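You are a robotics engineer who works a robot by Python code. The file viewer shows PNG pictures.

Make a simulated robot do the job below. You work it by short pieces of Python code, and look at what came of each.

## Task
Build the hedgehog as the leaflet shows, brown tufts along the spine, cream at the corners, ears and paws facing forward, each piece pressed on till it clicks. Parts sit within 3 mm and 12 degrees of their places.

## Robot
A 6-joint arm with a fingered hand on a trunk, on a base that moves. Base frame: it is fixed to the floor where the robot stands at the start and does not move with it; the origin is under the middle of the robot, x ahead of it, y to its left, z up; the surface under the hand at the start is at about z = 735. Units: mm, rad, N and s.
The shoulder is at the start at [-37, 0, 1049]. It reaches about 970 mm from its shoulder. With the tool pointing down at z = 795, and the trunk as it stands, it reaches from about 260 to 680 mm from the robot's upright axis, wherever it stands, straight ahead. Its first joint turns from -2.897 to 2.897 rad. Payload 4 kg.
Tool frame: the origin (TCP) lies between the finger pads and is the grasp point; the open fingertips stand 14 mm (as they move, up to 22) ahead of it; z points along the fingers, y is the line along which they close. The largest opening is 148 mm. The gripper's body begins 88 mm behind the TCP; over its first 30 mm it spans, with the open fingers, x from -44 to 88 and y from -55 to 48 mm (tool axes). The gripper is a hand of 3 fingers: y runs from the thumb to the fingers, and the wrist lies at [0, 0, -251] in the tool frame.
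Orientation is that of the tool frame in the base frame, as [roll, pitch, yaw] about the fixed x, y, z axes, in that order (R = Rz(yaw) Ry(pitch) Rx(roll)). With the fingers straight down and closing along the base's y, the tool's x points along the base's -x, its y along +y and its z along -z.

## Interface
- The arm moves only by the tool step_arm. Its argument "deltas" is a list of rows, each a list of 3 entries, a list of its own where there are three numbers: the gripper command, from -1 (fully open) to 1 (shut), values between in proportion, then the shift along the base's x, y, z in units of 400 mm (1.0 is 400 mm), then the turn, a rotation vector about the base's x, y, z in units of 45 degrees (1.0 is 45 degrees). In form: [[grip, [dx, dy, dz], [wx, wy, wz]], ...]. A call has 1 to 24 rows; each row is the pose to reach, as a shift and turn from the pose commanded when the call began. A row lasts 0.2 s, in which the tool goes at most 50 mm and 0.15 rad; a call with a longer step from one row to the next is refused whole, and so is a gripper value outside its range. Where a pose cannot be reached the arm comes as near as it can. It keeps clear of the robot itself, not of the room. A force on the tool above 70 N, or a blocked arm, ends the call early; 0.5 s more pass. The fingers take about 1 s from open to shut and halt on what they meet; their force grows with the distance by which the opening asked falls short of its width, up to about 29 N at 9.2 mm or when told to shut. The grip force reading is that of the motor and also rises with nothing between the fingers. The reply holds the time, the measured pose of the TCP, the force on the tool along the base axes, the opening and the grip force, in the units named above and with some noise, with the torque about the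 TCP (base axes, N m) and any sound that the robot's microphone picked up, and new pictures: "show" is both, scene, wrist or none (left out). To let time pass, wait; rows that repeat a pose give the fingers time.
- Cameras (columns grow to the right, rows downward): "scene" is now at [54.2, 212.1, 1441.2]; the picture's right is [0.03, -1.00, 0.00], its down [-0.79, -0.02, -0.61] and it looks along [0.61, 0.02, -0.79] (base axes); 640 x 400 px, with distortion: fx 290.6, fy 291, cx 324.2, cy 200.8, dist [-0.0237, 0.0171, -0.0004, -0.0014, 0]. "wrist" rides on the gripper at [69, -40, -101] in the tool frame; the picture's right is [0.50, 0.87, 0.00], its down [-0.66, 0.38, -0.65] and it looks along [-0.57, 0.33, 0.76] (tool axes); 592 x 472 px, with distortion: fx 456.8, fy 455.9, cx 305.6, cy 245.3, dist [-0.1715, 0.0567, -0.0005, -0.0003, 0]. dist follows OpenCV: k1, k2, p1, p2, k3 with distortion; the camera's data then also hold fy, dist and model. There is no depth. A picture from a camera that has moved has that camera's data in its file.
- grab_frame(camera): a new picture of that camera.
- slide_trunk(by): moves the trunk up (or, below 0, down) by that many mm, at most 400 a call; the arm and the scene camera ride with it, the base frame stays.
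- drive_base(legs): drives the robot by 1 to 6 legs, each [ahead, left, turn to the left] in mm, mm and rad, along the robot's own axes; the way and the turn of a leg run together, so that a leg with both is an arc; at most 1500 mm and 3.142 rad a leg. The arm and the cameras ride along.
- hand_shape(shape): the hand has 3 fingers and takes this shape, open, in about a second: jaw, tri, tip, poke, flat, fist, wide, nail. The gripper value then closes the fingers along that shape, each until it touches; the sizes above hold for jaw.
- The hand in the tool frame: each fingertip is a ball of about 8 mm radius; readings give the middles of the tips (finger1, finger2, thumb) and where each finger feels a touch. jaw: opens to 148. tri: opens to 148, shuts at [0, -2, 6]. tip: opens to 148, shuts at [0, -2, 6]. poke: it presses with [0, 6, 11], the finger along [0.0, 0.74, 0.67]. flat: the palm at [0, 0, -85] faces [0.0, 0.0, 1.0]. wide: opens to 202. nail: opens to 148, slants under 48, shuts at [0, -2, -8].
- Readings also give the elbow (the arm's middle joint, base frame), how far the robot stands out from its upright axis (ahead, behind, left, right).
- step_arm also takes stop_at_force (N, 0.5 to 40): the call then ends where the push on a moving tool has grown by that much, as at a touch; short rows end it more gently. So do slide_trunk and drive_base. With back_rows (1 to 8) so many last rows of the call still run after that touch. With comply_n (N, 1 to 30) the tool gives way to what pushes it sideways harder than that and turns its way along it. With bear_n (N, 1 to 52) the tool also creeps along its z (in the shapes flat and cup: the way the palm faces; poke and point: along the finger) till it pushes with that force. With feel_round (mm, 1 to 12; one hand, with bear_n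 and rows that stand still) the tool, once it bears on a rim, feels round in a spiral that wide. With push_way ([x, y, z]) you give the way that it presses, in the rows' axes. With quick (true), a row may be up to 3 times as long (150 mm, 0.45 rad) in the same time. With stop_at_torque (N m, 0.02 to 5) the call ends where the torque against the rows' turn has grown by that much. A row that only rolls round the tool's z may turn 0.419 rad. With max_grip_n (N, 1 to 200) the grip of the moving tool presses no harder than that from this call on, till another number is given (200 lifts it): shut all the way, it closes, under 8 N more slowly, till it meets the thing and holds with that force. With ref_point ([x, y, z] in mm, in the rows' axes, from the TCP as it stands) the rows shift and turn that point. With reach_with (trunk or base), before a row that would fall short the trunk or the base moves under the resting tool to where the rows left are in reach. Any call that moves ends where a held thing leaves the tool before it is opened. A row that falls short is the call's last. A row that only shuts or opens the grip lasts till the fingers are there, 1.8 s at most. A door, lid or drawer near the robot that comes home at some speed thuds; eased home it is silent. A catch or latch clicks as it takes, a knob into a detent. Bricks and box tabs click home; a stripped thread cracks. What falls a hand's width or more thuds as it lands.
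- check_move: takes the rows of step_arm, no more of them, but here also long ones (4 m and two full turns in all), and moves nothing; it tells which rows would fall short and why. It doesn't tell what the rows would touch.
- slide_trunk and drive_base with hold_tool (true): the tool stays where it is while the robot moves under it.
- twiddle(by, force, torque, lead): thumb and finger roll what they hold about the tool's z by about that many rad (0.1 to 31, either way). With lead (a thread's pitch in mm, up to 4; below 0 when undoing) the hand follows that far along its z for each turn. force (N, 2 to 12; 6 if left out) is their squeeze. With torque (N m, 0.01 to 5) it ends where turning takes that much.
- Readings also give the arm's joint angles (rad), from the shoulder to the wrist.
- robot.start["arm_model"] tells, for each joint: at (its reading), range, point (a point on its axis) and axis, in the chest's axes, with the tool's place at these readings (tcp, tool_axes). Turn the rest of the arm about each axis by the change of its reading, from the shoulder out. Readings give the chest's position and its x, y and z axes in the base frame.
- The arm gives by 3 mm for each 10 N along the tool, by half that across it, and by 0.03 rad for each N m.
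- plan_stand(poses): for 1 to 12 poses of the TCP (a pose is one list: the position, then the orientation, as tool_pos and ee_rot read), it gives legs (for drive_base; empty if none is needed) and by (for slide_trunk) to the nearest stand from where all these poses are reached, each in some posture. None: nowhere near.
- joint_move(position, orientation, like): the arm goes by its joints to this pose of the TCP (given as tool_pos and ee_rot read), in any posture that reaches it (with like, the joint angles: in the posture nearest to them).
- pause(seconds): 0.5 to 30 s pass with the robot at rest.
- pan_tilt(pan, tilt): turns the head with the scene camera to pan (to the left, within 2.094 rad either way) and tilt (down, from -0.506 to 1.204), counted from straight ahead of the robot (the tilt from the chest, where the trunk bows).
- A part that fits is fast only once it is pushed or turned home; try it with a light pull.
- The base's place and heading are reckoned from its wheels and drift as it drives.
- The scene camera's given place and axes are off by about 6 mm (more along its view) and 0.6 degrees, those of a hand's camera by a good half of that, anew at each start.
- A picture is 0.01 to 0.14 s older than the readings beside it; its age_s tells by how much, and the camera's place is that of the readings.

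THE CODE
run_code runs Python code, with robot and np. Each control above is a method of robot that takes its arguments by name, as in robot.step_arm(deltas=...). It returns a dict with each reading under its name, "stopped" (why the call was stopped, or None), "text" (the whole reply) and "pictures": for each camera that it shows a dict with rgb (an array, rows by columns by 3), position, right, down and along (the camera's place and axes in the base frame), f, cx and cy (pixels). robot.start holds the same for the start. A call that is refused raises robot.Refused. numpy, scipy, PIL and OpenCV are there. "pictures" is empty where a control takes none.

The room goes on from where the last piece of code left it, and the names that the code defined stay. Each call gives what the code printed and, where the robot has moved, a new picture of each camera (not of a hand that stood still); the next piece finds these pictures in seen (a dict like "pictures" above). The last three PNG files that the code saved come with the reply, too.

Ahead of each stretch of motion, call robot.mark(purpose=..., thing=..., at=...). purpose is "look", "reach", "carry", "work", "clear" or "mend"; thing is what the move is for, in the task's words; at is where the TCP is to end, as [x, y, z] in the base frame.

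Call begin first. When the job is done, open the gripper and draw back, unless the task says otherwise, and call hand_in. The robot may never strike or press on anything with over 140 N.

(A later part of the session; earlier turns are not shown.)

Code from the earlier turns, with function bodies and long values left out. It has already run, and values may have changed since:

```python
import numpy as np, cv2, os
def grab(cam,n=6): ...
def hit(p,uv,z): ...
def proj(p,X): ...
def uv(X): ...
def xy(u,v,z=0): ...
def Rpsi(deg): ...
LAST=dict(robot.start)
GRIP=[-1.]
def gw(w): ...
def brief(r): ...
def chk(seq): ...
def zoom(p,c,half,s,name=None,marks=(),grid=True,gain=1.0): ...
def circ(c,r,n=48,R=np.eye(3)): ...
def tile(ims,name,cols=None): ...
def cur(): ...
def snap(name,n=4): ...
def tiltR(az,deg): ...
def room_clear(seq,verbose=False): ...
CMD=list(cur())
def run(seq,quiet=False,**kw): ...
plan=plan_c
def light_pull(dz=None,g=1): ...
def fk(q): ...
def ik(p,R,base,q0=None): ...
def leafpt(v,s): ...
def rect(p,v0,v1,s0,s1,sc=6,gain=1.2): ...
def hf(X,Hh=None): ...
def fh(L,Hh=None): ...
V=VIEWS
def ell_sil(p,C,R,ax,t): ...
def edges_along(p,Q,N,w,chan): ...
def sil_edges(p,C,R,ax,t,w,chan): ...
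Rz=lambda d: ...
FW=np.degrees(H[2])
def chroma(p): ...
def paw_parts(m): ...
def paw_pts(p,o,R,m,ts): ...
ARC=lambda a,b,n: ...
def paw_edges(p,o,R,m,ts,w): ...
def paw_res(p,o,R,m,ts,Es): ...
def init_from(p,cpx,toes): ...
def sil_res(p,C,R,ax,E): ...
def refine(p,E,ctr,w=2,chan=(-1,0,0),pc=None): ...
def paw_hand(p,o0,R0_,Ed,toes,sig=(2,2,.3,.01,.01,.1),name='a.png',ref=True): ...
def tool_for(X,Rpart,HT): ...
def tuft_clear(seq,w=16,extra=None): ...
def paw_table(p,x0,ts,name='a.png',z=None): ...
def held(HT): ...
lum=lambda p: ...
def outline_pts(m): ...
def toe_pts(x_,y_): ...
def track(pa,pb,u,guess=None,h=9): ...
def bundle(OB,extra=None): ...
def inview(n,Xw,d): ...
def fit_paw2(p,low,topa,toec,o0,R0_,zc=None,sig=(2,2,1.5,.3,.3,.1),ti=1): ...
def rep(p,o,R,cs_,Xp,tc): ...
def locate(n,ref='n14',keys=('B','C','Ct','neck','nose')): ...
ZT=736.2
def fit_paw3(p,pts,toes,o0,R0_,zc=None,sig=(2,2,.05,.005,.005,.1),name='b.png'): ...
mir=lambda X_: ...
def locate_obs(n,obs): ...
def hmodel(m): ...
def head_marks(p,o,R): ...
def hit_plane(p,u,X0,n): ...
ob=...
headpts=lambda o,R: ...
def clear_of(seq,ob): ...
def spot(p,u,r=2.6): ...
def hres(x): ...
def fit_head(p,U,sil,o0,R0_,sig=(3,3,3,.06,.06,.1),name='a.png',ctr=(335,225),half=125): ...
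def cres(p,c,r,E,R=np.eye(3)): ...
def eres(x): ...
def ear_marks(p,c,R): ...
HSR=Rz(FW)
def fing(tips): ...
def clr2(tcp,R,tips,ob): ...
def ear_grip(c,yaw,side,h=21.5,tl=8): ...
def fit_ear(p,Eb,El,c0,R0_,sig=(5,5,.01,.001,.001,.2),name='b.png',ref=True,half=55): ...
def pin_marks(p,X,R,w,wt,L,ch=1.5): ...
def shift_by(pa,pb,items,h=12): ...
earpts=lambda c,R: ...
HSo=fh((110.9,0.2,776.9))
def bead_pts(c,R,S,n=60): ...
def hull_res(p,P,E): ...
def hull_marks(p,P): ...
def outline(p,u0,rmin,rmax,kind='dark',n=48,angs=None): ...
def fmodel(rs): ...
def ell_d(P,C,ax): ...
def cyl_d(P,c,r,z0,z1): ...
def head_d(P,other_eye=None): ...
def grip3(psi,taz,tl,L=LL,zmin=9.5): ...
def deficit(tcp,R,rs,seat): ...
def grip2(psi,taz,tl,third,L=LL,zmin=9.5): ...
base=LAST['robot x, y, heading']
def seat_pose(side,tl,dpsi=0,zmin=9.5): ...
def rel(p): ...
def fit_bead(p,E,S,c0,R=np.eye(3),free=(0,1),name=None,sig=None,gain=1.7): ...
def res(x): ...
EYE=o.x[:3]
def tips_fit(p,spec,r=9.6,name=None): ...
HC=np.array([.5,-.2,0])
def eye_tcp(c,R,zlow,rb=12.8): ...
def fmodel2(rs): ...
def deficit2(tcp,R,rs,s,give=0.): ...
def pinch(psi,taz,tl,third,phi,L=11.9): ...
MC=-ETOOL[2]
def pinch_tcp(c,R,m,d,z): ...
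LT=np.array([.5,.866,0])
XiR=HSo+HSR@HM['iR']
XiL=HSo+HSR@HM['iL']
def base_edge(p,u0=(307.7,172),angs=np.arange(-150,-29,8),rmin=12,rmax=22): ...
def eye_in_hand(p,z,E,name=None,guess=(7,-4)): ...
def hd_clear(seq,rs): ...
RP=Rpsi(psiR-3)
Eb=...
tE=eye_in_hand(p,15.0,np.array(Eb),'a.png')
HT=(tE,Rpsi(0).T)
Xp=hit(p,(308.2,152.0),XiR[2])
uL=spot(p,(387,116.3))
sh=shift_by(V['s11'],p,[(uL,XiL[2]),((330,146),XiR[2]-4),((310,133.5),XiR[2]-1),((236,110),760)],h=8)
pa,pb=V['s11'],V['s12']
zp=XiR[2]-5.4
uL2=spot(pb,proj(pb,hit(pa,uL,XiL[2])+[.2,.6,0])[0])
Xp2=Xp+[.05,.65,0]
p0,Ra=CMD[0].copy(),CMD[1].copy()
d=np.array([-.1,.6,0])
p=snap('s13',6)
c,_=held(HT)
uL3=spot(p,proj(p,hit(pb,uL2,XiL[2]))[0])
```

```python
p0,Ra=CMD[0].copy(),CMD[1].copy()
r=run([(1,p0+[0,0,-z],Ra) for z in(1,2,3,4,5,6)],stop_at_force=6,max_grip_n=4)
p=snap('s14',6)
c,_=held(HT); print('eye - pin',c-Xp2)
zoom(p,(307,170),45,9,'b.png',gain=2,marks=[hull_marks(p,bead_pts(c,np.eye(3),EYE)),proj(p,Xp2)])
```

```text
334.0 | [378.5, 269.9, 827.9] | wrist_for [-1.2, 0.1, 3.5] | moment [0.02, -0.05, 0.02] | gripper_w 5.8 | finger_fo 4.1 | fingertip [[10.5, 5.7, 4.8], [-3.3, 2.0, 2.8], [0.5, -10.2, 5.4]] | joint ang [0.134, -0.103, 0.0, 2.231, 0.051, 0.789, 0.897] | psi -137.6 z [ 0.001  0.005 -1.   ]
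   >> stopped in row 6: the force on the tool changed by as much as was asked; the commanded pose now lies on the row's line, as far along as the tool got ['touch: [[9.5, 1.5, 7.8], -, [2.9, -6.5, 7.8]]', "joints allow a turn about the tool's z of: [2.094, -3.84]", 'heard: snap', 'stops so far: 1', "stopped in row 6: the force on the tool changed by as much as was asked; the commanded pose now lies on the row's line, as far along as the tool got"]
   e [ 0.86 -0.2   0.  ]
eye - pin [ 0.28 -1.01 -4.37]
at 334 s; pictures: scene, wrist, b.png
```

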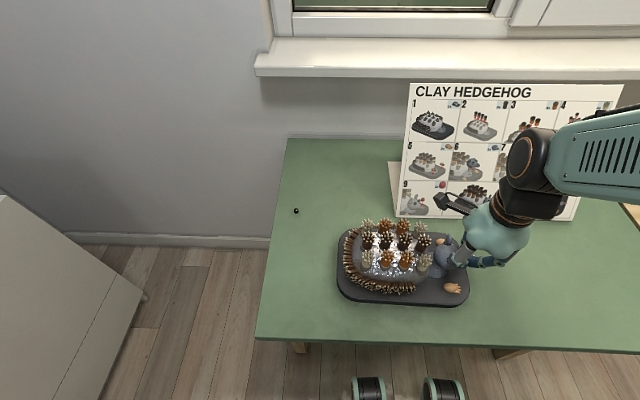

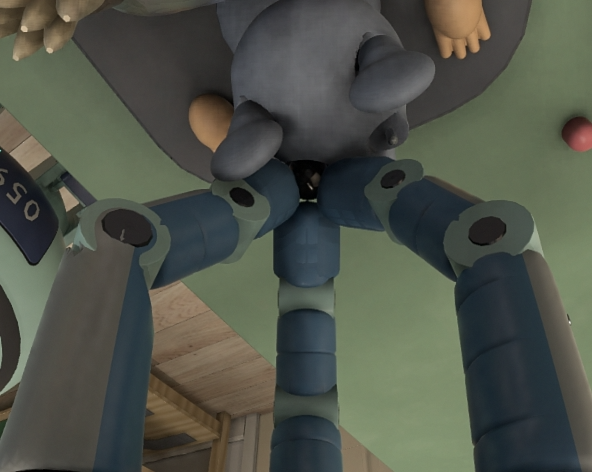

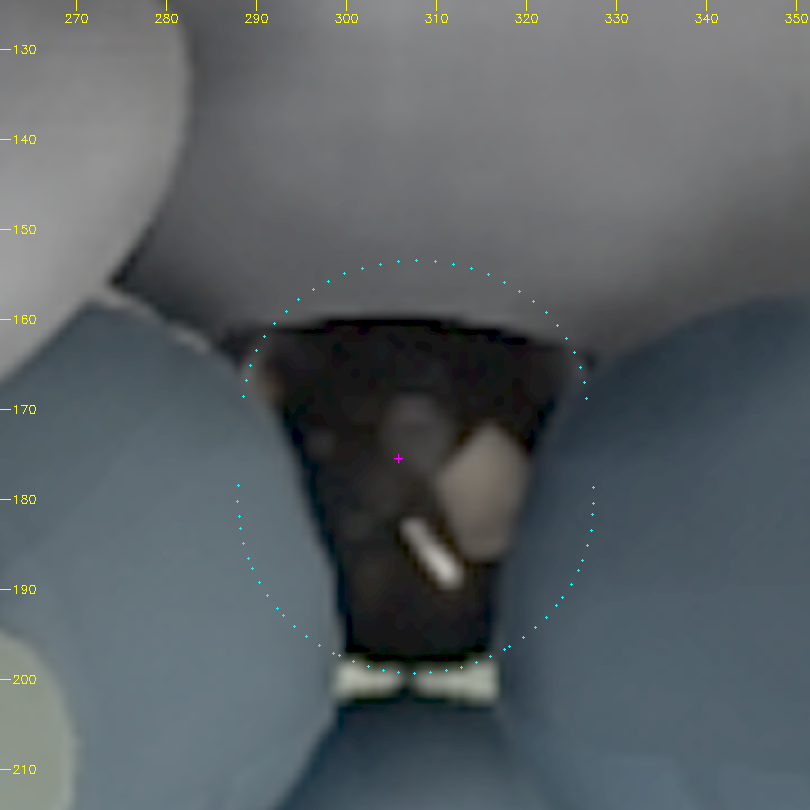

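```python
robot.mark(purpose="work",thing="first eye",at=(CMD[0]+[0,0,2]).tolist())
r=light_pull(2.0); brief(r)
p=snap('s15',6)
tile([zoom(V['s14'],(307,175),35,10,None,gain=2),zoom(p,(307,175),35,10,None,gain=2)],'a.png')
s=grab('scene',6); V['sc_g']=s
print(hit(s,(296,211),ZT+5),hit(V['sc_f'],(300.5,228.3),ZT+5), hit(V['sc_f'],(598,331.3),ZT+5),hit(V['sc_f'],(454,248.3),ZT+6))
zoom(s,(296,211),12,24,'b.png')
```

```text
pull 2.0 mm: mean force [-0.33, -0.06, -0.46] [-0.05, 0.03, 0.0] []
335.2 | [378.1, 270.8, 828.1] | wrist_for [-0.3, 0.2, 0.2] | moment [-0.05, 0.03, 0.0] | gripper_w 7.3 | finger_fo 3.3 | fingertip [[10.5, 5.7, 4.8], [-3.3, 2.0, 2.8], [0.5, -10.2, 5.4]] | joint ang [0.134, -0.106, 0.0, 2.229, 0.049, 0.794, 0.899] | psi -137.6 z [-0.     0.003 -1.   ]
   >> None ['mean force: [-0.33, -0.06, -0.46]', 'touch: [[8.3, 1.6, 7.1], -, [2.4, -6.6, 6.9]]', "joints allow a turn about the tool's z of: [2.094, -3.84]", 'stops so far: 1']
[459.88 630.96 741.2 ] [461.8  630.53 741.2 ] [ 373.92 -107.29  741.2 ] [507.39 209.31 742.2 ]
at 335 s; pictures: scene, wrist, a.png, b.png
```

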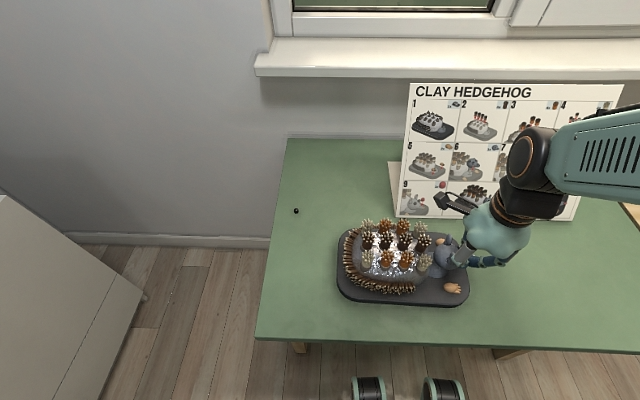

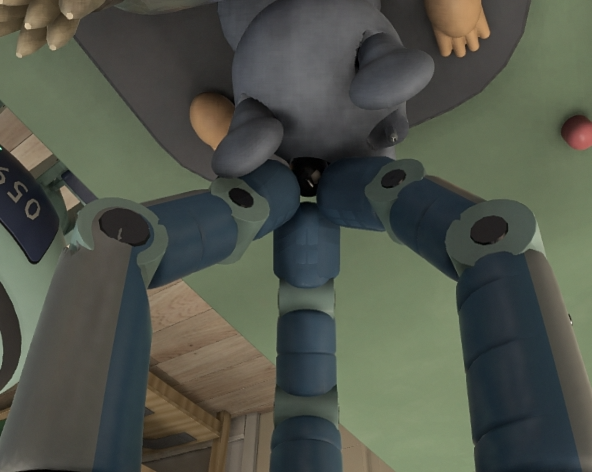

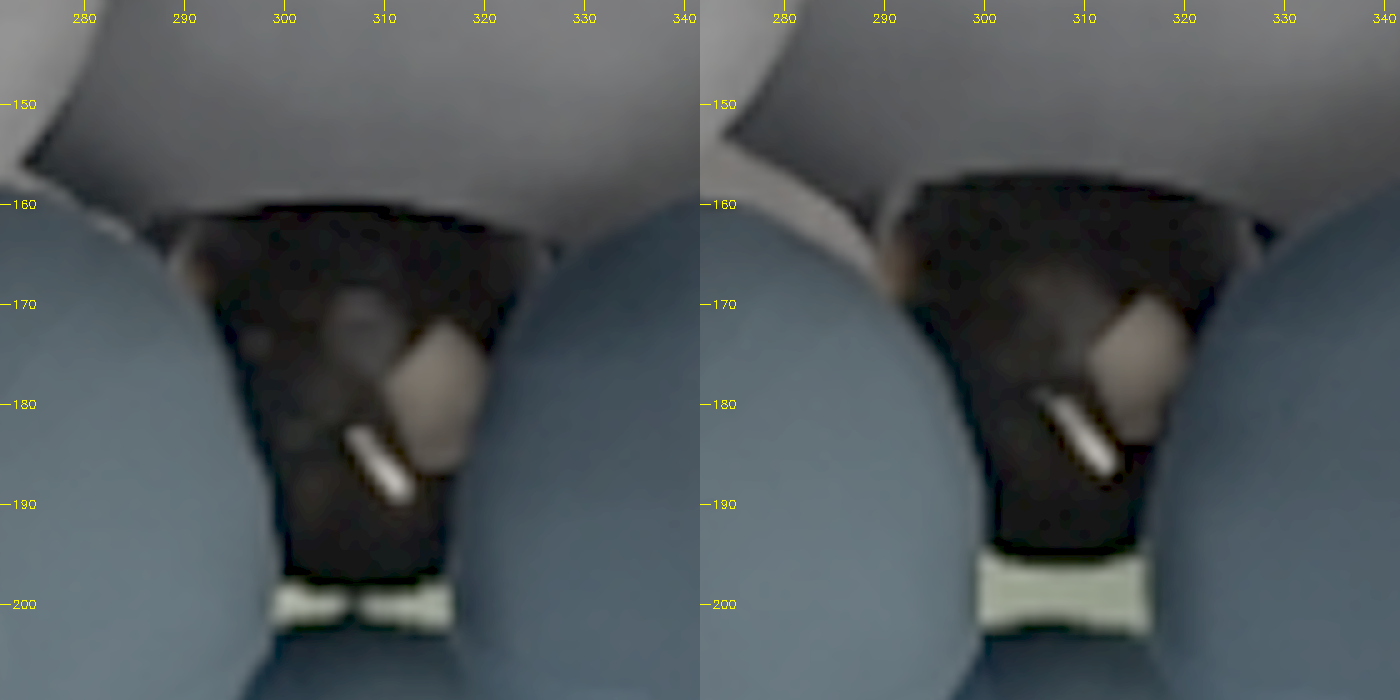

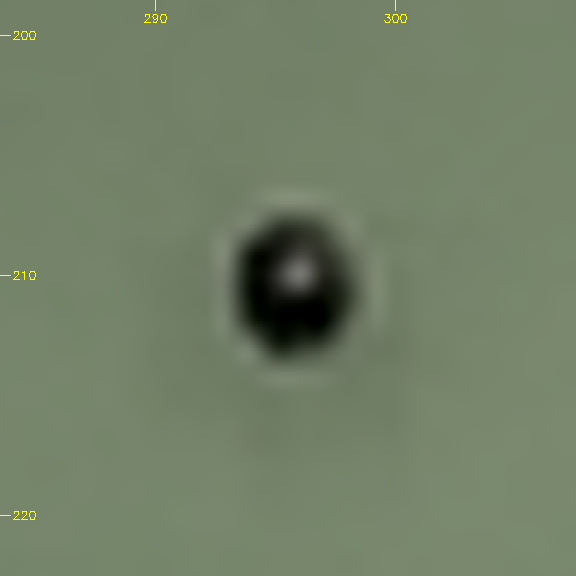

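```python
for ps in(340,344,348,352,356):
  for tl,taz in((0,0),(3,30),(3,90),(3,130)):
    R_=HSR@tiltR(taz,tl)@Rpsi(ps); t_=np.array([9.05,-4.42,15.0])
    print(ps,tl,taz,[hd_clear([(1,XiL-[0,0,dz]-R_@t_,R_)],[13,13.6,6.3])[0] for dz in(2.5,5)])
print('right eye as done',hd_clear([(1,XiR-[0,0,5]-RP@t_,RP)],[13,13.6,6.3]))
E1=np.array([455,636,ZT])
for ps in(-92,-60,-120):
    print(ps,ik(E1+[0,0,15],Rpsi(ps),base))
print(uv(E1),uv(XiR))
```

```text
340 0 0 [{'skull': -0.8, 'ear': 5.6, 'snout': 0.9, 'npin': 15.9}, {'skull': -2.5, 'ear': 5.0, 'snout': -1.6, 'npin': 14.4}]
340 3 30 [{'skull': -0.7, 'ear': 6.8, 'snout': 1.1, 'npin': 15.3}, {'skull': -2.3, 'ear': 6.2, 'snout': -1.4, 'npin': 13.7}]
340 3 90 [{'skull': -0.4, 'ear': 6.1, 'snout': 1.5, 'npin': 16.0}, {'skull': -2.1, 'ear': 5.6, 'snout': -1.0, 'npin': 14.6}]
340 3 130 [{'skull': -0.5, 'ear': 5.3, 'snout': 1.4, 'npin': 16.3}, {'skull': -2.2, 'ear': 4.8, 'snout': -1.1, 'npin': 15.0}]
344 0 0 [{'skull': -0.3, 'ear': 4.0, 'snout': 0.9, 'npin': 16.6}, {'skull': -1.9, 'ear': 3.3, 'snout': -1.6, 'npin': 15.3}]
344 3 30 [{'skull': -0.1, 'ear': 5.1, 'snout': 1.1, 'npin': 16.3}, {'skull': -1.8, 'ear': 4.5, 'snout': -1.4, 'npin': 14.7}]
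344 3 90 [{'skull': 0.1, 'ear': 4.4, 'snout': 1.5, 'npin': 16.6}, {'skull': -1.5, 'ear': 3.9, 'snout': -1.0, 'npin': 15.6}]
344 3 130 [{'skull': 0.1, 'ear': 3.7, 'snout': 1.4, 'npin': 16.9}, {'skull': -1.6, 'ear': 3.1, 'snout': -1.1, 'npin': 15.9}]
348 0 0 [{'skull': 0.3, 'ear': 2.3, 'snout': 0.9, 'npin': 17.1}, {'skull': -1.3, 'ear': 1.6, 'snout': -1.5, 'npin': 16.2}]
348 3 30 [{'skull': 0.4, 'ear': 3.5, 'snout': 1.1, 'npin': 17.0}, {'skull': -1.2, 'ear': 2.8, 'snout': -1.4, 'npin': 15.7}]
348 3 90 [{'skull': 0.7, 'ear': 2.8, 'snout': 1.5, 'npin': 17.4}, {'skull': -0.9, 'ear': 2.2, 'snout': -1.0, 'npin': 16.4}]
348 3 130 [{'skull': 0.6, 'ear': 2.0, 'snout': 1.5, 'npin': 17.5}, {'skull': -1.0, 'ear': 1.5, 'snout': -1.0, 'npin': 16.5}]
352 0 0 [{'skull': 0.9, 'ear': 0.7, 'snout': 1.0, 'npin': 16.4}, {'skull': -0.7, 'ear': -0.1, 'snout': -1.4, 'npin': 15.4}]
352 3 30 [{'skull': 1.0, 'ear': 1.8, 'snout': 1.2, 'npin': 16.3}, {'skull': -0.6, 'ear': 1.1, 'snout': -1.3, 'npin': 15.4}]
352 3 90 [{'skull': 1.3, 'ear': 1.1, 'snout': 1.6, 'npin': 16.6}, {'skull': -0.3, 'ear': 0.5, 'snout': -0.9, 'npin': 15.6}]
352 3 130 [{'skull': 1.2, 'ear': 0.4, 'snout': 1.6, 'npin': 16.8}, {'skull': -0.3, 'ear': -0.2, 'snout': -0.9, 'npin': 15.8}]
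356 0 0 [{'skull': 1.5, 'ear': -1.0, 'snout': 1.2, 'npin': 15.7}, {'skull': -0.0, 'ear': -1.8, 'snout': -1.3, 'npin': 14.8}]
356 3 30 [{'skull': 1.6, 'ear': 0.2, 'snout': 1.2, 'npin': 15.6}, {'skull': 0.0, 'ear': -0.6, 'snout': -1.2, 'npin': 14.7}]
356 3 90 [{'skull': 1.8, 'ear': -0.5, 'snout': 1.7, 'npin': 16.0}, {'skull': 0.3, 'ear': -1.2, 'snout': -0.7, 'npin': 15.0}]
356 3 130 [{'skull': 1.8, 'ear': -1.3, 'snout': 1.7, 'npin': 16.2}, {'skull': 0.3, 'ear': -2.0, 'snout': -0.7, 'npin': 15.1}]
right eye as done [{'skull': 0.2, 'ear': 1.1, 'snout': -0.6, 'npin': 15.7}]
-92 (array([-0.55,  0.58,  0.  ,  1.41, -0.14,  0.97,  0.89]), 0.0)
-60 (array([-0.55,  0.58,  0.  ,  1.41, -0.14,  0.97,  0.33]), 0.0)
-120 (array([-0.55,  0.58,  0.  ,  1.41, -0.14,  0.97,  1.38]), 0.0)
[282.49 390.58 736.2 ] [131.67  57.39 816.35]
at 335 s; pictures: none, as the robot has not moved
```

```python
psiL=351+FW-360; RL=Rpsi(psiL)
hov=pinch_tcp(E1,RL,MC,9.3,15+26)
p0,Ra=CMD[0].copy(),CMD[1].copy()
G0=GRIP[0]; GRIP[0]=gw(14)
seq=plan([p0+[0,-2,45],np.array(xy(150,150,900)),np.array(xy(235,300,880)),hov+[0,0,30],hov],RL,grip=gw(22),v=42,rot_span=(.2,.9),grip_span=(.3,.7),round_=30)
GRIP[0]=G0
print([s[1].round().tolist() for s in seq]); chk(seq); room_clear(seq)
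print(clear_of(seq,ob)); print([min(d.values()) for d in hd_clear(seq[:6],[15]*3)]); print(ob[:,2].max())
```

```text
[[378.0, 270.0, 838.0], [378.0, 270.0, 862.0], [378.0, 302.0, 883.0], [378.0, 340.0, 892.0], [382.0, 380.0, 898.0], [392.0, 418.0, 894.0], [404.0, 456.0, 890.0], [415.0, 494.0, 885.0], [427.0, 531.0, 878.0], [438.0, 564.0, 858.0], [448.0, 594.0, 834.0], [458.0, 622.0, 808.0], [460.0, 628.0, 785.0], [460.0, 628.0, 777.0]]
14 rows; every row is in reach
{}
[37, 50, 30, 19, 19, 17, 18, 29, 48, 69, 96, 123, 127, 125]
[2.9, 13.6, 29.2, 45.4, 72.9, 93.5]
863.910494870707
at 335 s; pictures: scene, wrist
```

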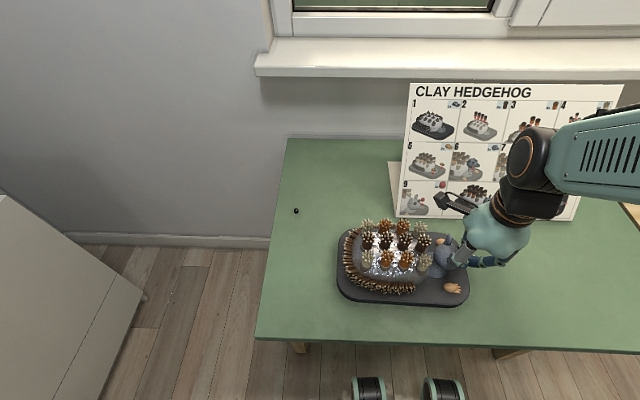

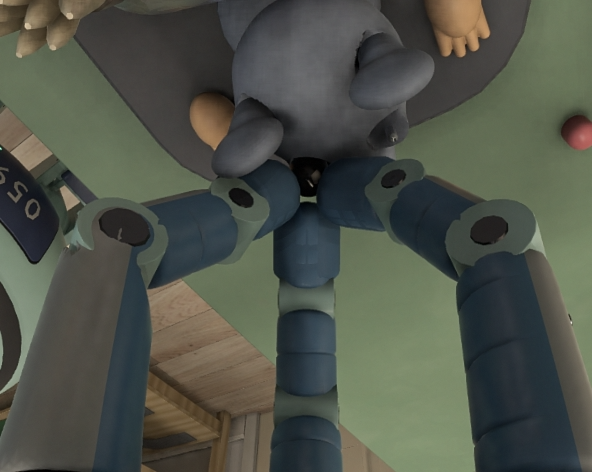

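```python
robot.mark(purpose="clear",thing="first eye",at=(p0+[0,0,40]).tolist())
r=run([(gw(14),p0,Ra)]*2,quiet=True)
seq=plan([p0+[0,-3,62],np.array(xy(150,150,908)),np.array(xy(235,300,888)),hov+[0,0,30],hov],RL,grip=gw(22),v=40,rot_span=(.2,.9),grip_span=(.3,.7),round_=30)
print(clear_of(seq,ob)); print([min(d.values()) for d in hd_clear(seq[:5],[15]*3)])
r=run(seq[:2],quiet=True); pz=grab('wrist',2)
robot.mark(purpose="reach",thing="second eye",at=(hov-[0,0,26]).tolist())
r=run(seq[2:])
p=snap('t1',6)
u=proj(p,E1+[0,0,5])[0]; print(u)
zoom(p,u,50,8,'a.png',gain=1.6,marks=[hull_marks(p,bead_pts(E1,np.eye(3),EYE))])
zoom(pz,(305,100),90,4,'b.png',gain=1.4)
```

```text
[37, 51, 50, 31, 30, 28, 27, 28, 40, 58, 76, 100, 124, 127, 125]
[2.9, 14.3, 37.3, 45.7, 66.4]
340.3 | [460.2, 626.4, 776.1] | wrist_for [-0.1, 0.3, -0.1] | moment [0.0, 0.02, 0.0] | gripper_w 21.4 | finger_fo 0.1 | fingertip [[16.2, 8.4, 6.8], [-15.4, 9.5, 6.5], [-0.1, -19.5, 6.7]] | joint ang [-0.539, 0.536, 0.0, 1.407, -0.14, 1.009, 0.812] | psi -88.6 z [ 0.002 -0.002 -1.   ]
   >> None ["joints allow a turn about the tool's z of: [2.094, -3.84]", 'stops so far: 1']
   e [ 0.14 -1.17 -1.1 ]
[309.   136.58]
at 340 s; pictures: scene, wrist, a.png, b.png
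```

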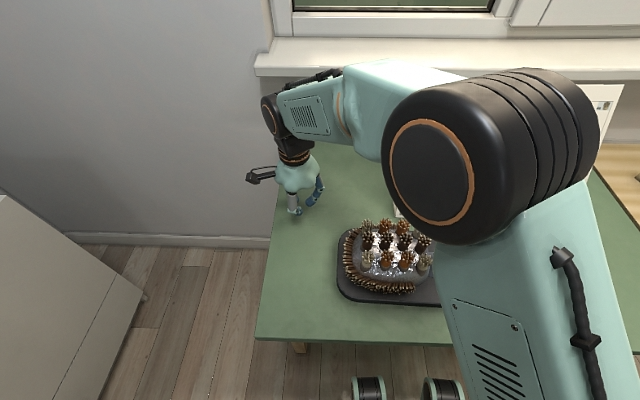

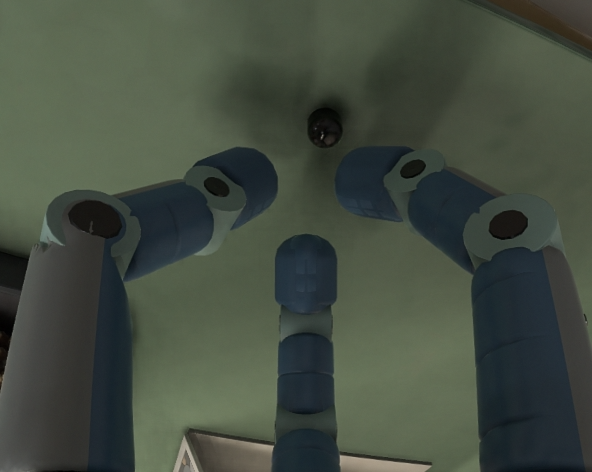

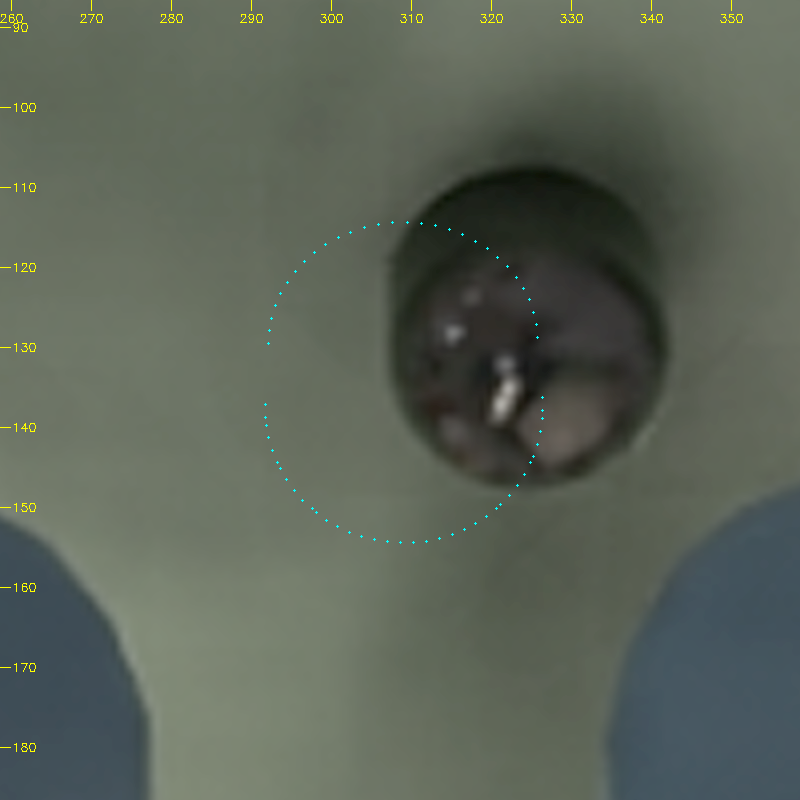

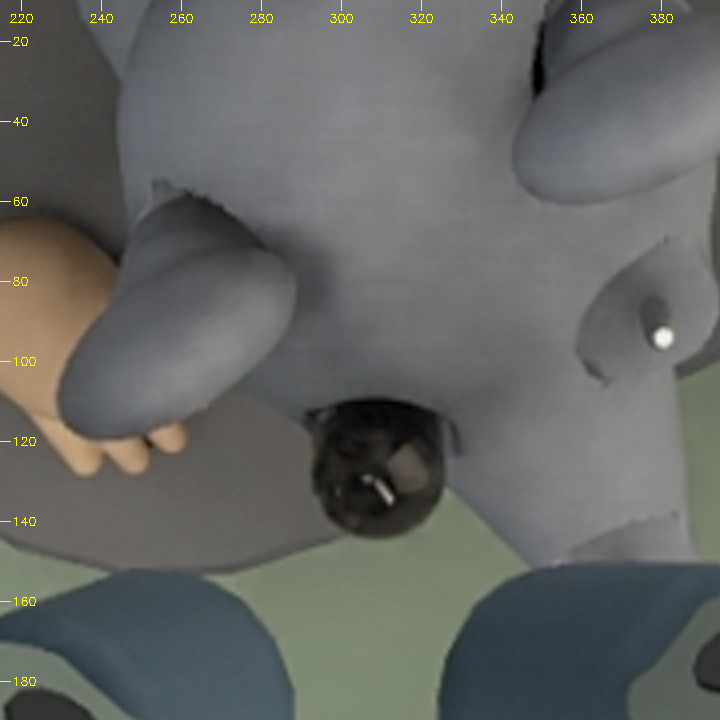

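```python
p=V['t1']; Es=outline(p,(324.6,127.5),13,24)
cF,_=fit_bead(p,Es,EYE,E1+[4,4,0])
pc,Rc_=cur(); tg=pinch_tcp(cF,Rc_,MC,9.6,14.4)-Rc_@LT*.2; d=tg-pc; print(d)
robot.mark(purpose="reach",thing="second eye",at=tg.tolist())
p0,Ra=CMD[0].copy(),CMD[1].copy()
r=run([(GRIP[0],p0+d*[a,a,0]+[0,0,z],Ra) for a,z in((.45,-4),(.9,-11),(1,-18),(1,d[2]+3.5))])
p=snap('t2',6)
Es=outline(p,(307,172),13,26,angs=np.r_[np.arange(-150,-29,10),np.arange(60,121,15)])
cF2,_=fit_bead(p,Es,EYE,cF,name='a.png')
pc,Rc_=cur(); tg=pinch_tcp(cF2,Rc_,MC,9.6,14.4)-Rc_@LT*.2; d=tg-pc; print(d)
```

```text
bead [458.01 640.88 736.2 ] axis [0. 0. 1.] dome in tool [15.32 -1.54 33.7 ] rms px 0.62
[  3.18   6.44 -24.92]
341.5 | [463.4, 633.1, 754.7] | wrist_for [0.7, 0.0, 0.5] | moment [0.02, 0.01, 0.02] | gripper_w 21.4 | finger_fo 0.1 | fingertip [[16.2, 8.4, 6.8], [-15.4, 9.5, 6.5], [-0.1, -19.5, 6.7]] | joint ang [-0.541, 0.581, 0.0, 1.386, -0.143, 0.981, 0.819] | psi -88.7 z [ 0.004 -0.001 -1.   ]
   >> None ["joints allow a turn about the tool's z of: [2.094, -3.84]", 'stops so far: 1']
   e [ 0.15 -0.91 -1.08]
bead [457.2  640.51 736.2 ] axis [0. 0. 1.] dome in tool [ 8.35 -5.36 12.3 ] rms px 1.40
[-0.48 -0.58 -3.51]
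at 341 s; pictures: scene, wrist, a.png
```

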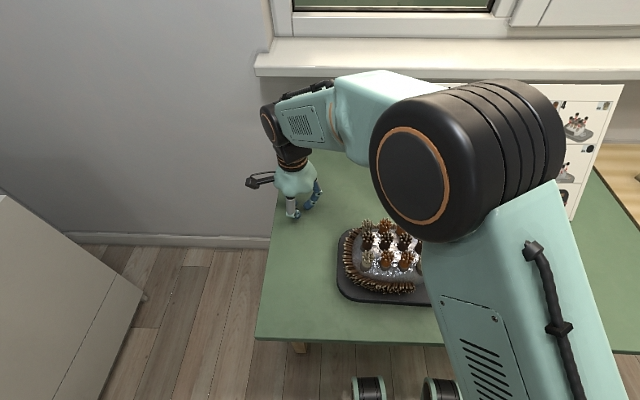

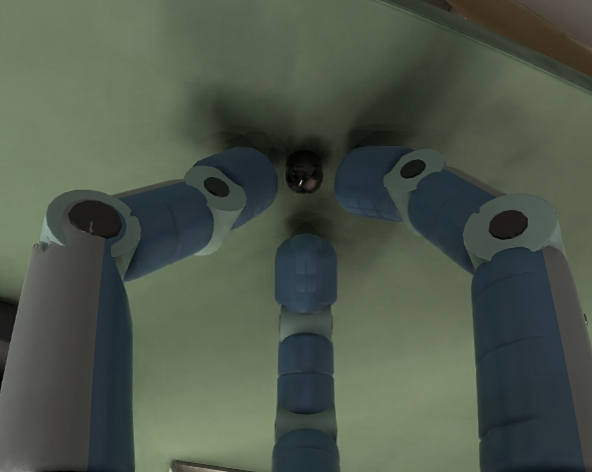

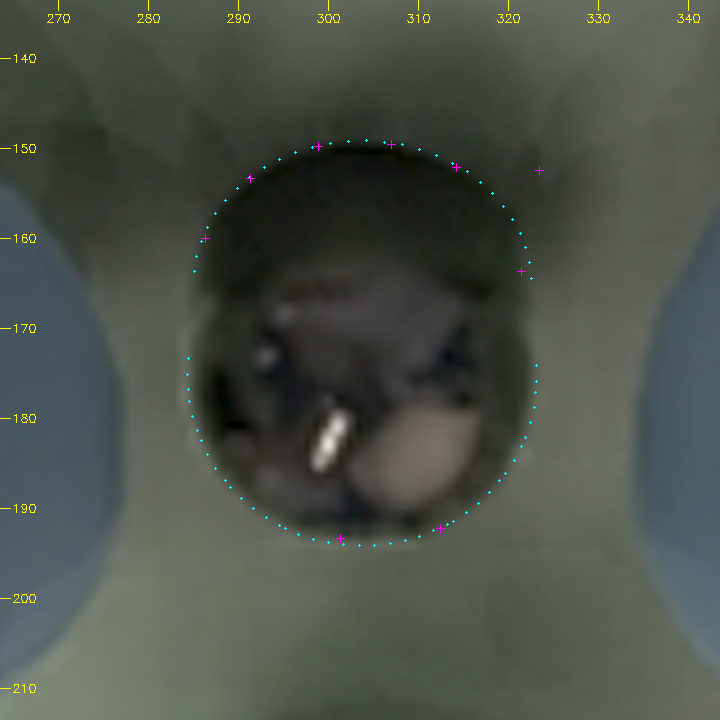

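```python
p0,Ra=CMD[0].copy(),CMD[1].copy()
r=run([(GRIP[0],p0+d*[1,1,0]+[0,0,z],Ra) for z in(-1.5,-3,-4.2,-5.4,-6.5,-7.5)],stop_at_force=2)
p=snap('t3',6)
print('tips z',(p['tcp']+p['tips']@p['Rt'].T)[:,2]-ZT)
tE=eye_in_hand(p,14.4,base_edge(p,(306,172)),'a.png')
```

```text
343.1 | [463.6, 632.6, 750.2] | wrist_for [0.1, -0.4, 0.9] | moment [0.0, 0.01, 0.0] | gripper_w 22.0 | finger_fo 0.1 | fingertip [[17.2, 10.5, 6.5], [-15.4, 9.5, 6.5], [-0.1, -19.5, 6.7]] | joint ang [-0.541, 0.586, 0.0, 1.393, -0.143, 0.97, 0.819] | psi -88.7 z [ 0.004 -0.001 -1.   ]
   >> stopped in row 6: the force on the tool changed by as much as was asked; the commanded pose now lies on the row's line, as far along as the tool got ["joints allow a turn about the tool's z of: [2.094, -3.84]", 'stops so far: 1', "stopped in row 6: the force on the tool changed by as much as was asked; the commanded pose now lies on the row's line, as far along as the tool got"]
   e [ 0.84 -0.83  0.  ]
tips z [7.3  7.29 7.  ]
bead [457.64 640.14 735.55] axis [0. 0. 1.] dome in tool [ 8.07 -4.69  8.78] rms px 0.22
  in tool [ 8.07 -4.71 14.4 ] m 8.81 l -0.12
at 343 s; pictures: scene, wrist, a.png
```

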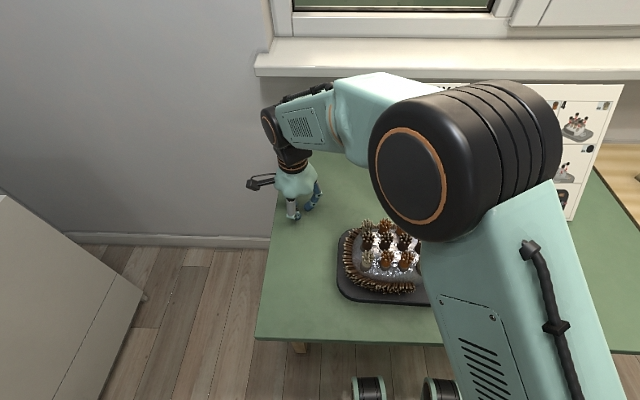

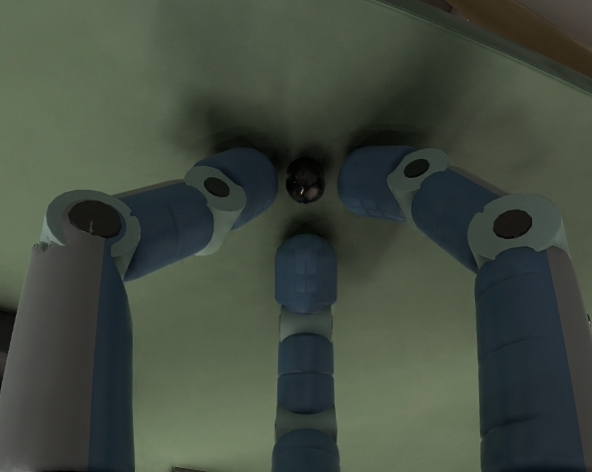

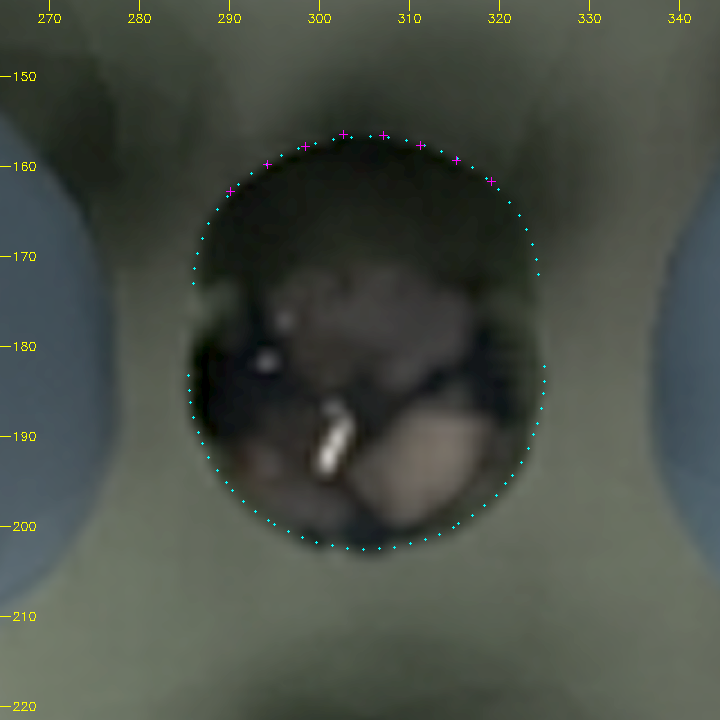

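```python
p0,Ra=CMD[0].copy(),CMD[1].copy()
d=Ra@(-MC*1.0-LT*.45)
r=run([(GRIP[0],p0+d,Ra),(1,p0+d,Ra),(1,p0+d,Ra)],max_grip_n=2)
p=snap('t4',4); tE=eye_in_hand(p,14.4,base_edge(p,(307,172)))
ok=LAST['gripper_width']>6 and 8.5<(tE-HC)@MC<11
print(ok)
if ok:
    robot.mark(purpose="carry",thing="second eye",at=(XiL-[0,0,5.4]-RL@tE).tolist())
    p0=CMD[0].copy()
    r=run([(1,p0+[0,0,z],Ra) for z in(1.2,3,6,9)])
    p=snap('t5',6); tE=eye_in_hand(p,14.4,base_edge(p,(307,172)))
    tile([zoom(V['t4'],(307,178),35,10,None,gain=2),zoom(p,(307,178),35,10,None,gain=2)],'a.png')
```

```text
344.1 | [463.3, 632.3, 749.5] | wrist_for [-0.2, 0.1, 1.2] | moment [-0.01, -0.02, -0.01] | gripper_w 9.4 | finger_fo 0.8 | fingertip [[13.9, 7.7, 6.0], [-7.1, 4.3, 5.6], [0.5, -14.4, 6.0]] | joint ang [-0.539, 0.585, 0.0, 1.395, -0.143, 0.969, 0.817] | psi -88.7 z [ 0.004 -0.001 -1.   ]
   >> None ['mean force: [-0.27, 0.27, 0.87]', 'touch: [[13.0, 3.4, 12.7], -, [3.8, -8.8, 8.8]]', "joints allow a turn about the tool's z of: [2.094, -3.84]", 'stops so far: 1']
   e [ 0.4  -0.04 -0.7 ]
bead [457.4  639.84 735.62] axis [0. 0. 1.] dome in tool [ 8.55 -4.7   8.78] rms px 1.02
  in tool [ 8.56 -4.72 14.4 ] m 9.24 l 0.11
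True
345.2 | [463.4, 632.3, 758.2] | wrist_for [0.1, -0.2, 0.5] | moment [0.0, 0.01, 0.01] | gripper_w 7.1 | finger_fo 1.7 | fingertip [[10.2, 7.2, 5.7], [-4.2, 1.4, 5.0], [-0.8, -13.9, 6.1]] | joint ang [-0.541, 0.574, 0.0, 1.391, -0.141, 0.984, 0.817] | psi -88.7 z [ 0.004 -0.001 -1.   ]
   >> None ['touch: [[8.3, 2.7, 7.3], -, [3.2, -8.2, 8.5]]', "joints allow a turn about the tool's z of: [2.094, -3.84]", 'stops so far: 1']
   e [ 0.5  -0.04 -1.  ]
bead [458.39 639.51 743.91] axis [0. 0. 1.] dome in tool [ 8.19 -4.02  8.78] rms px 1.37
  in tool [ 8.19 -4.04 14.4 ] m 8.58 l 0.52
at 345 s; pictures: scene, wrist, a.png
```

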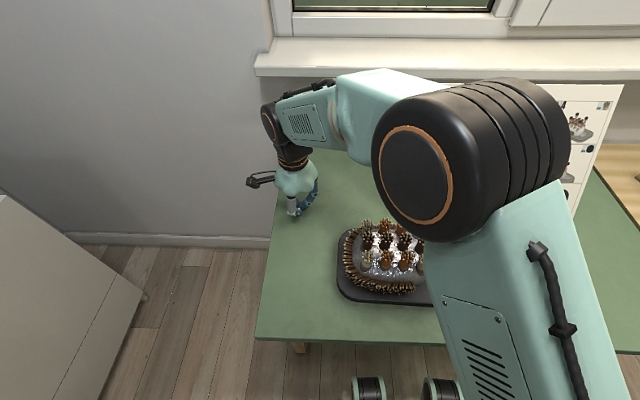

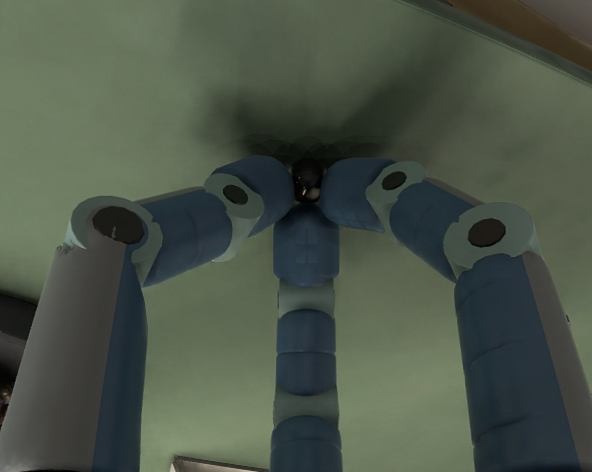

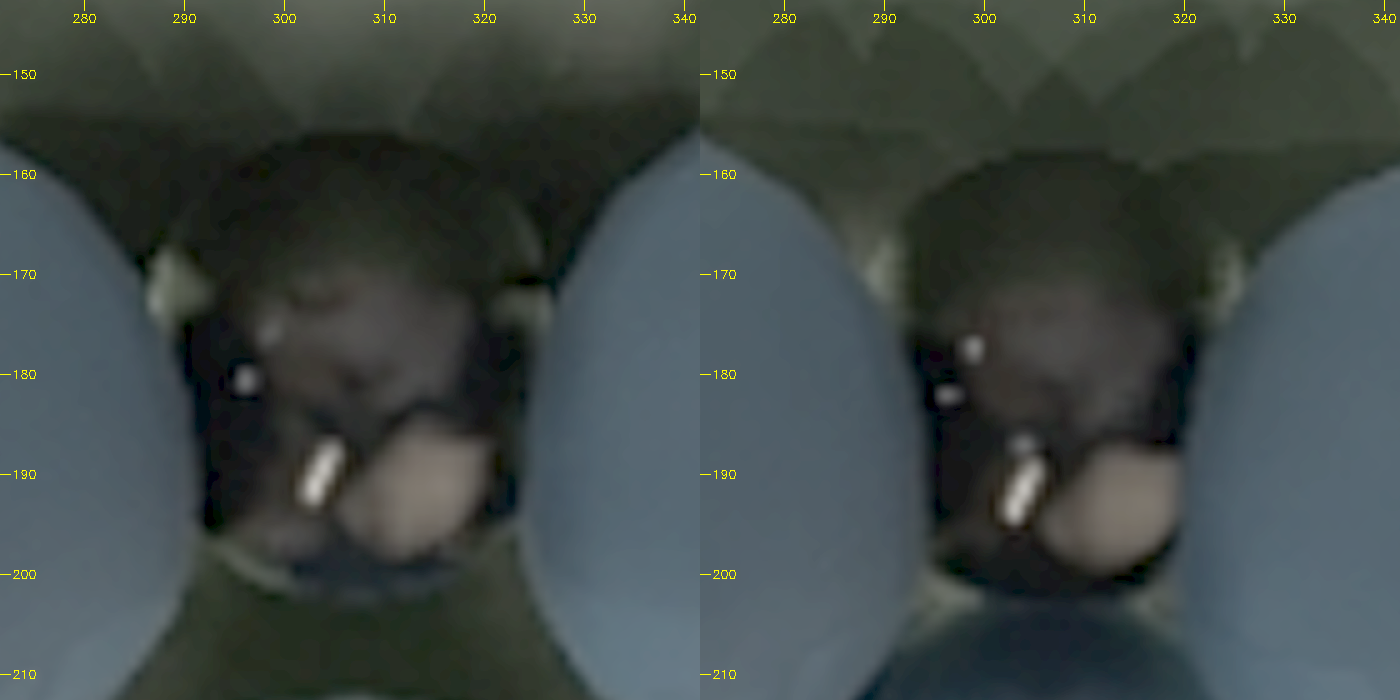

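```python
tE=np.array([8.3,-4.1,14.9]); HT=(tE,Rpsi(0).T)
RL2=Rpsi(psiL+1)
pH=XiL+[0,0,12]-RL2@tE; p0=CMD[0].copy()
seq=plan([p0+[-3,-8,45],np.array(xy(228,285,892)),np.array(xy(170,140,902)),pH+[0,0,48],pH],RL2,v=32,round_=35)
print([s[1].round().tolist() for s in seq]); chk(seq); room_clear(seq)
print(clear_of(seq,ob)); hc_=[min(d.values()) for d in hd_clear(seq[-8:],[13.9,12.5,4.5])]; print(hc_)
print([hd_clear([(1,XiL-[0,0,dz]-RL2@tE,RL2)],[13.4,13,4.5])[0] for dz in(0,2.5,5)])
if min(clear_of(seq,ob))>12 and min(hc_)>3:
    r=run(seq)
    p=snap('t6',6)
    c,R=held(HT); print(c-XiL)
    zoom(p,(307,165),50,8,'a.png',gain=1.8)
    zoom(p,(307,150),100,4,'b.png',gain=1.5,marks=head_marks(p,HSo,HSR)+[hull_marks(p,bead_pts(c,np.eye(3),EYE))])
```

```text
[[463.0, 631.0, 765.0], [461.0, 628.0, 783.0], [457.0, 615.0, 809.0], [450.0, 594.0, 830.0], [442.0, 572.0, 849.0], [435.0, 550.0, 867.0], [428.0, 526.0, 884.0], [421.0, 498.0, 893.0], [417.0, 468.0, 895.0], [412.0, 439.0, 897.0], [407.0, 409.0, 899.0], [403.0, 379.0, 901.0], [403.0, 349.0, 900.0], [406.0, 320.0, 896.0], [410.0, 290.0, 891.0], [412.0, 275.0, 867.0], [412.0, 275.0, 849.0], [412.0, 275.0, 843.0]]
18 rows; every row is in reach
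{}
[127, 128, 119, 101, 83, 68, 53, 40, 32, 25, 26, 24, 25, 35, 50, 50, 42, 40]
[97.1, 77.0, 58.0, 42.0, 35.3, 21.5, 9.4, 6.3]
[{'skull': 1.9, 'ear': 1.0, 'snout': 3.3, 'npin': 18.2}, {'skull': 0.1, 'ear': 0.0, 'snout': 0.8, 'npin': 17.0}, {'skull': -1.4, 'ear': -0.7, 'snout': -1.7, 'npin': 16.2}]
349.1 | [414.8, 273.5, 843.0] | wrist_for [-0.2, 0.1, -0.3] | moment [0.01, 0.04, 0.01] | gripper_w 7.1 | finger_fo 2.3 | fingertip [[11.1, 5.9, 5.9], [-4.2, 1.4, 5.0], [-0.8, -13.9, 6.1]] | joint ang [0.129, -0.047, 0.0, 2.1, 0.038, 0.866, 0.04] | psi -87.6 z [ 0.001  0.    -1.   ]
   >> None ['touch: [[9.2, 0.1, 8.7], -, [3.4, -8.0, 10.2]]', "joints allow a turn about the tool's z of: [2.967, -2.967]", 'stops so far: 1']
   e [ 3.06 -1.1  -0.25]
[ 2.01 -2.07 11.4 ]
at 349 s; pictures: scene, wrist, a.png, b.png
```

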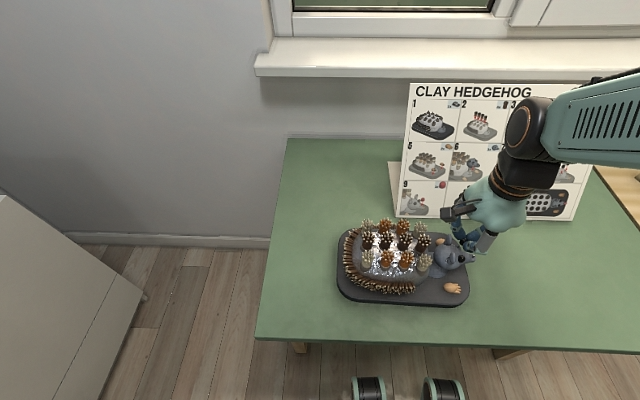

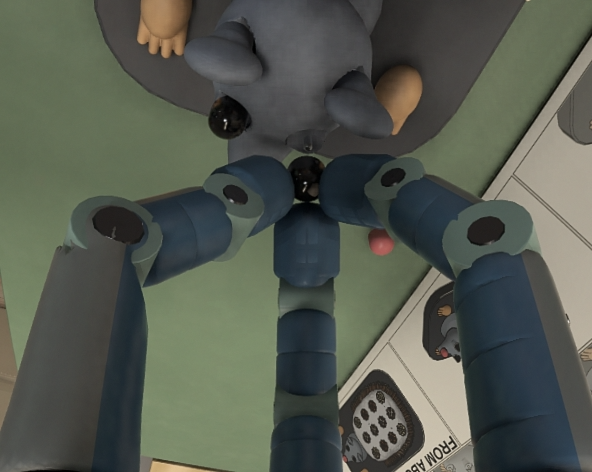

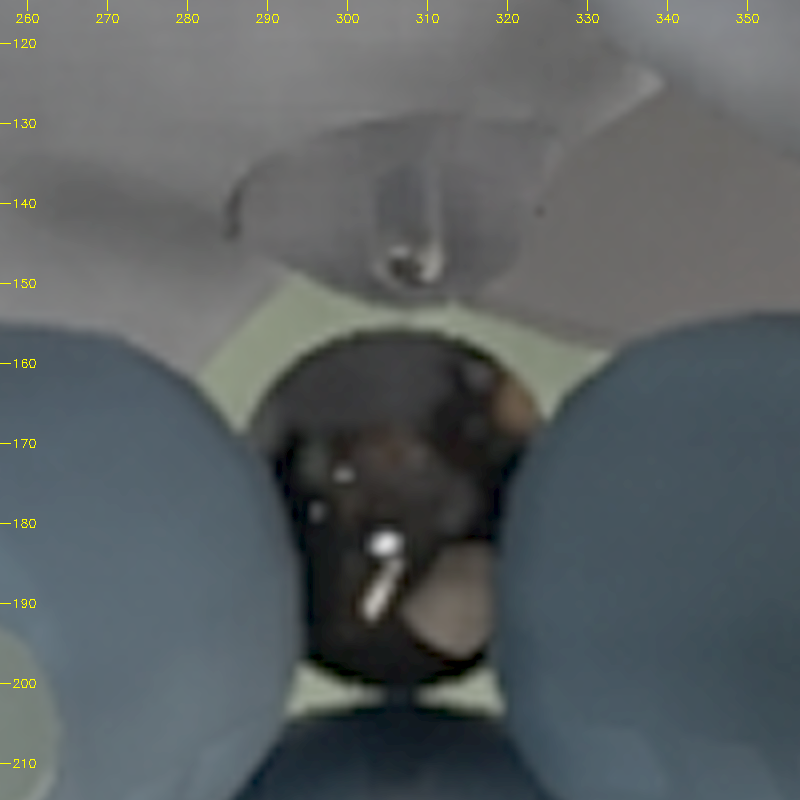

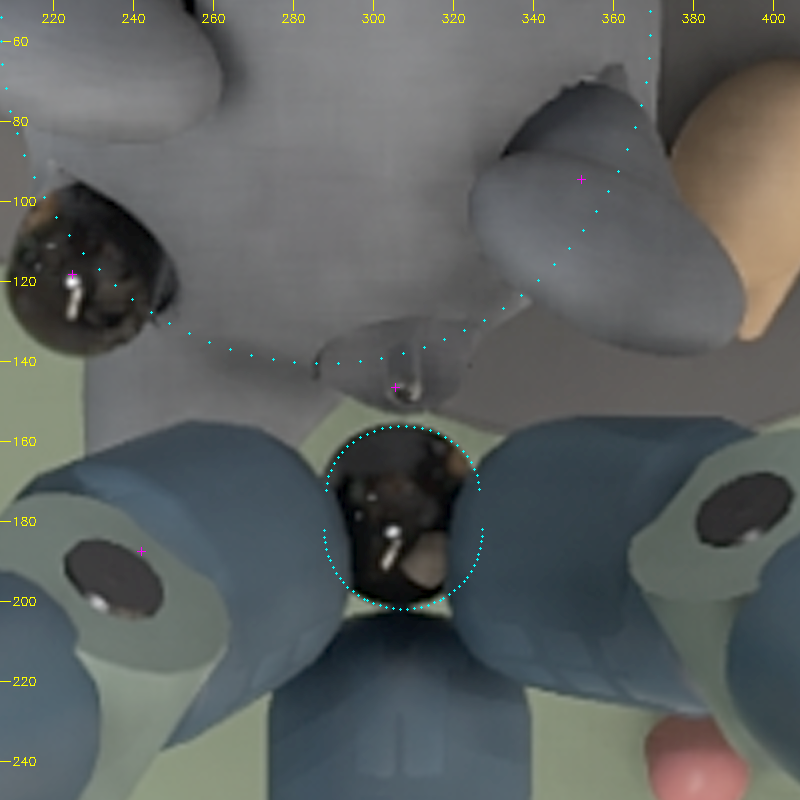

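```python
p=V['t6']
Eb=np.vstack([base_edge(p,(306.3,173),np.arange(-155,-24,10)),outline(p,(306.3,183),13,21,angs=[62,70,110,118])])
tE=eye_in_hand(p,15.0,Eb,'a.png'); HT=(tE,Rpsi(0).T)
Xp=hit(p,(307.5,147.8),XiL[2]); print('pin',Xp-XiL)
c,_=held(HT); d=Xp+[0,0,2.5]-c; print(d)
p0,Ra=CMD[0].copy(),CMD[1].copy()
r=run([(1,p0+d*[a,a,b],Ra) for a,b in((.7,.3),(1,.75),(1,1))])
p=snap('t7',6)
c,_=held(HT); print('eye - pin',c-Xp)
tile([zoom(V['t6'],(306,145),30,12,None,gain=2),zoom(p,(306,158),30,12,None,gain=2.3,marks=[hull_marks(p,bead_pts(c,np.eye(3),EYE))])],'b.png')
```

```text
bead [408.9  280.64 827.64] axis [0. 0. 1.] dome in tool [ 8.31 -4.5   9.38] rms px 0.14
  in tool [ 8.31 -4.5  15.  ] m 8.91 l 0.18
pin [ 0.83 -0.04  0.  ]
[-0.78  2.04 -8.8 ]
350.1 | [412.2, 276.1, 834.7] | wrist_for [1.1, -0.2, 0.1] | moment [0.03, -0.01, -0.01] | gripper_w 7.4 | finger_fo 2.0 | fingertip [[11.1, 5.9, 5.9], [-4.2, 1.4, 5.0], [-0.8, -13.9, 6.1]] | joint ang [0.122, -0.035, 0.0, 2.115, 0.037, 0.838, 0.047] | psi -87.5 z [ 0.002  0.    -1.   ]
   >> None ['touch: [[7.6, 1.1, 8.5], -, [3.3, -8.9, 8.5]]', "joints allow a turn about the tool's z of: [2.967, -2.967]", 'stops so far: 1']
   e [ 1.24 -0.54  0.25]
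eye - pin [-1.55  0.91  2.37]
at 350 s; pictures: scene, wrist, a.png, b.png
```

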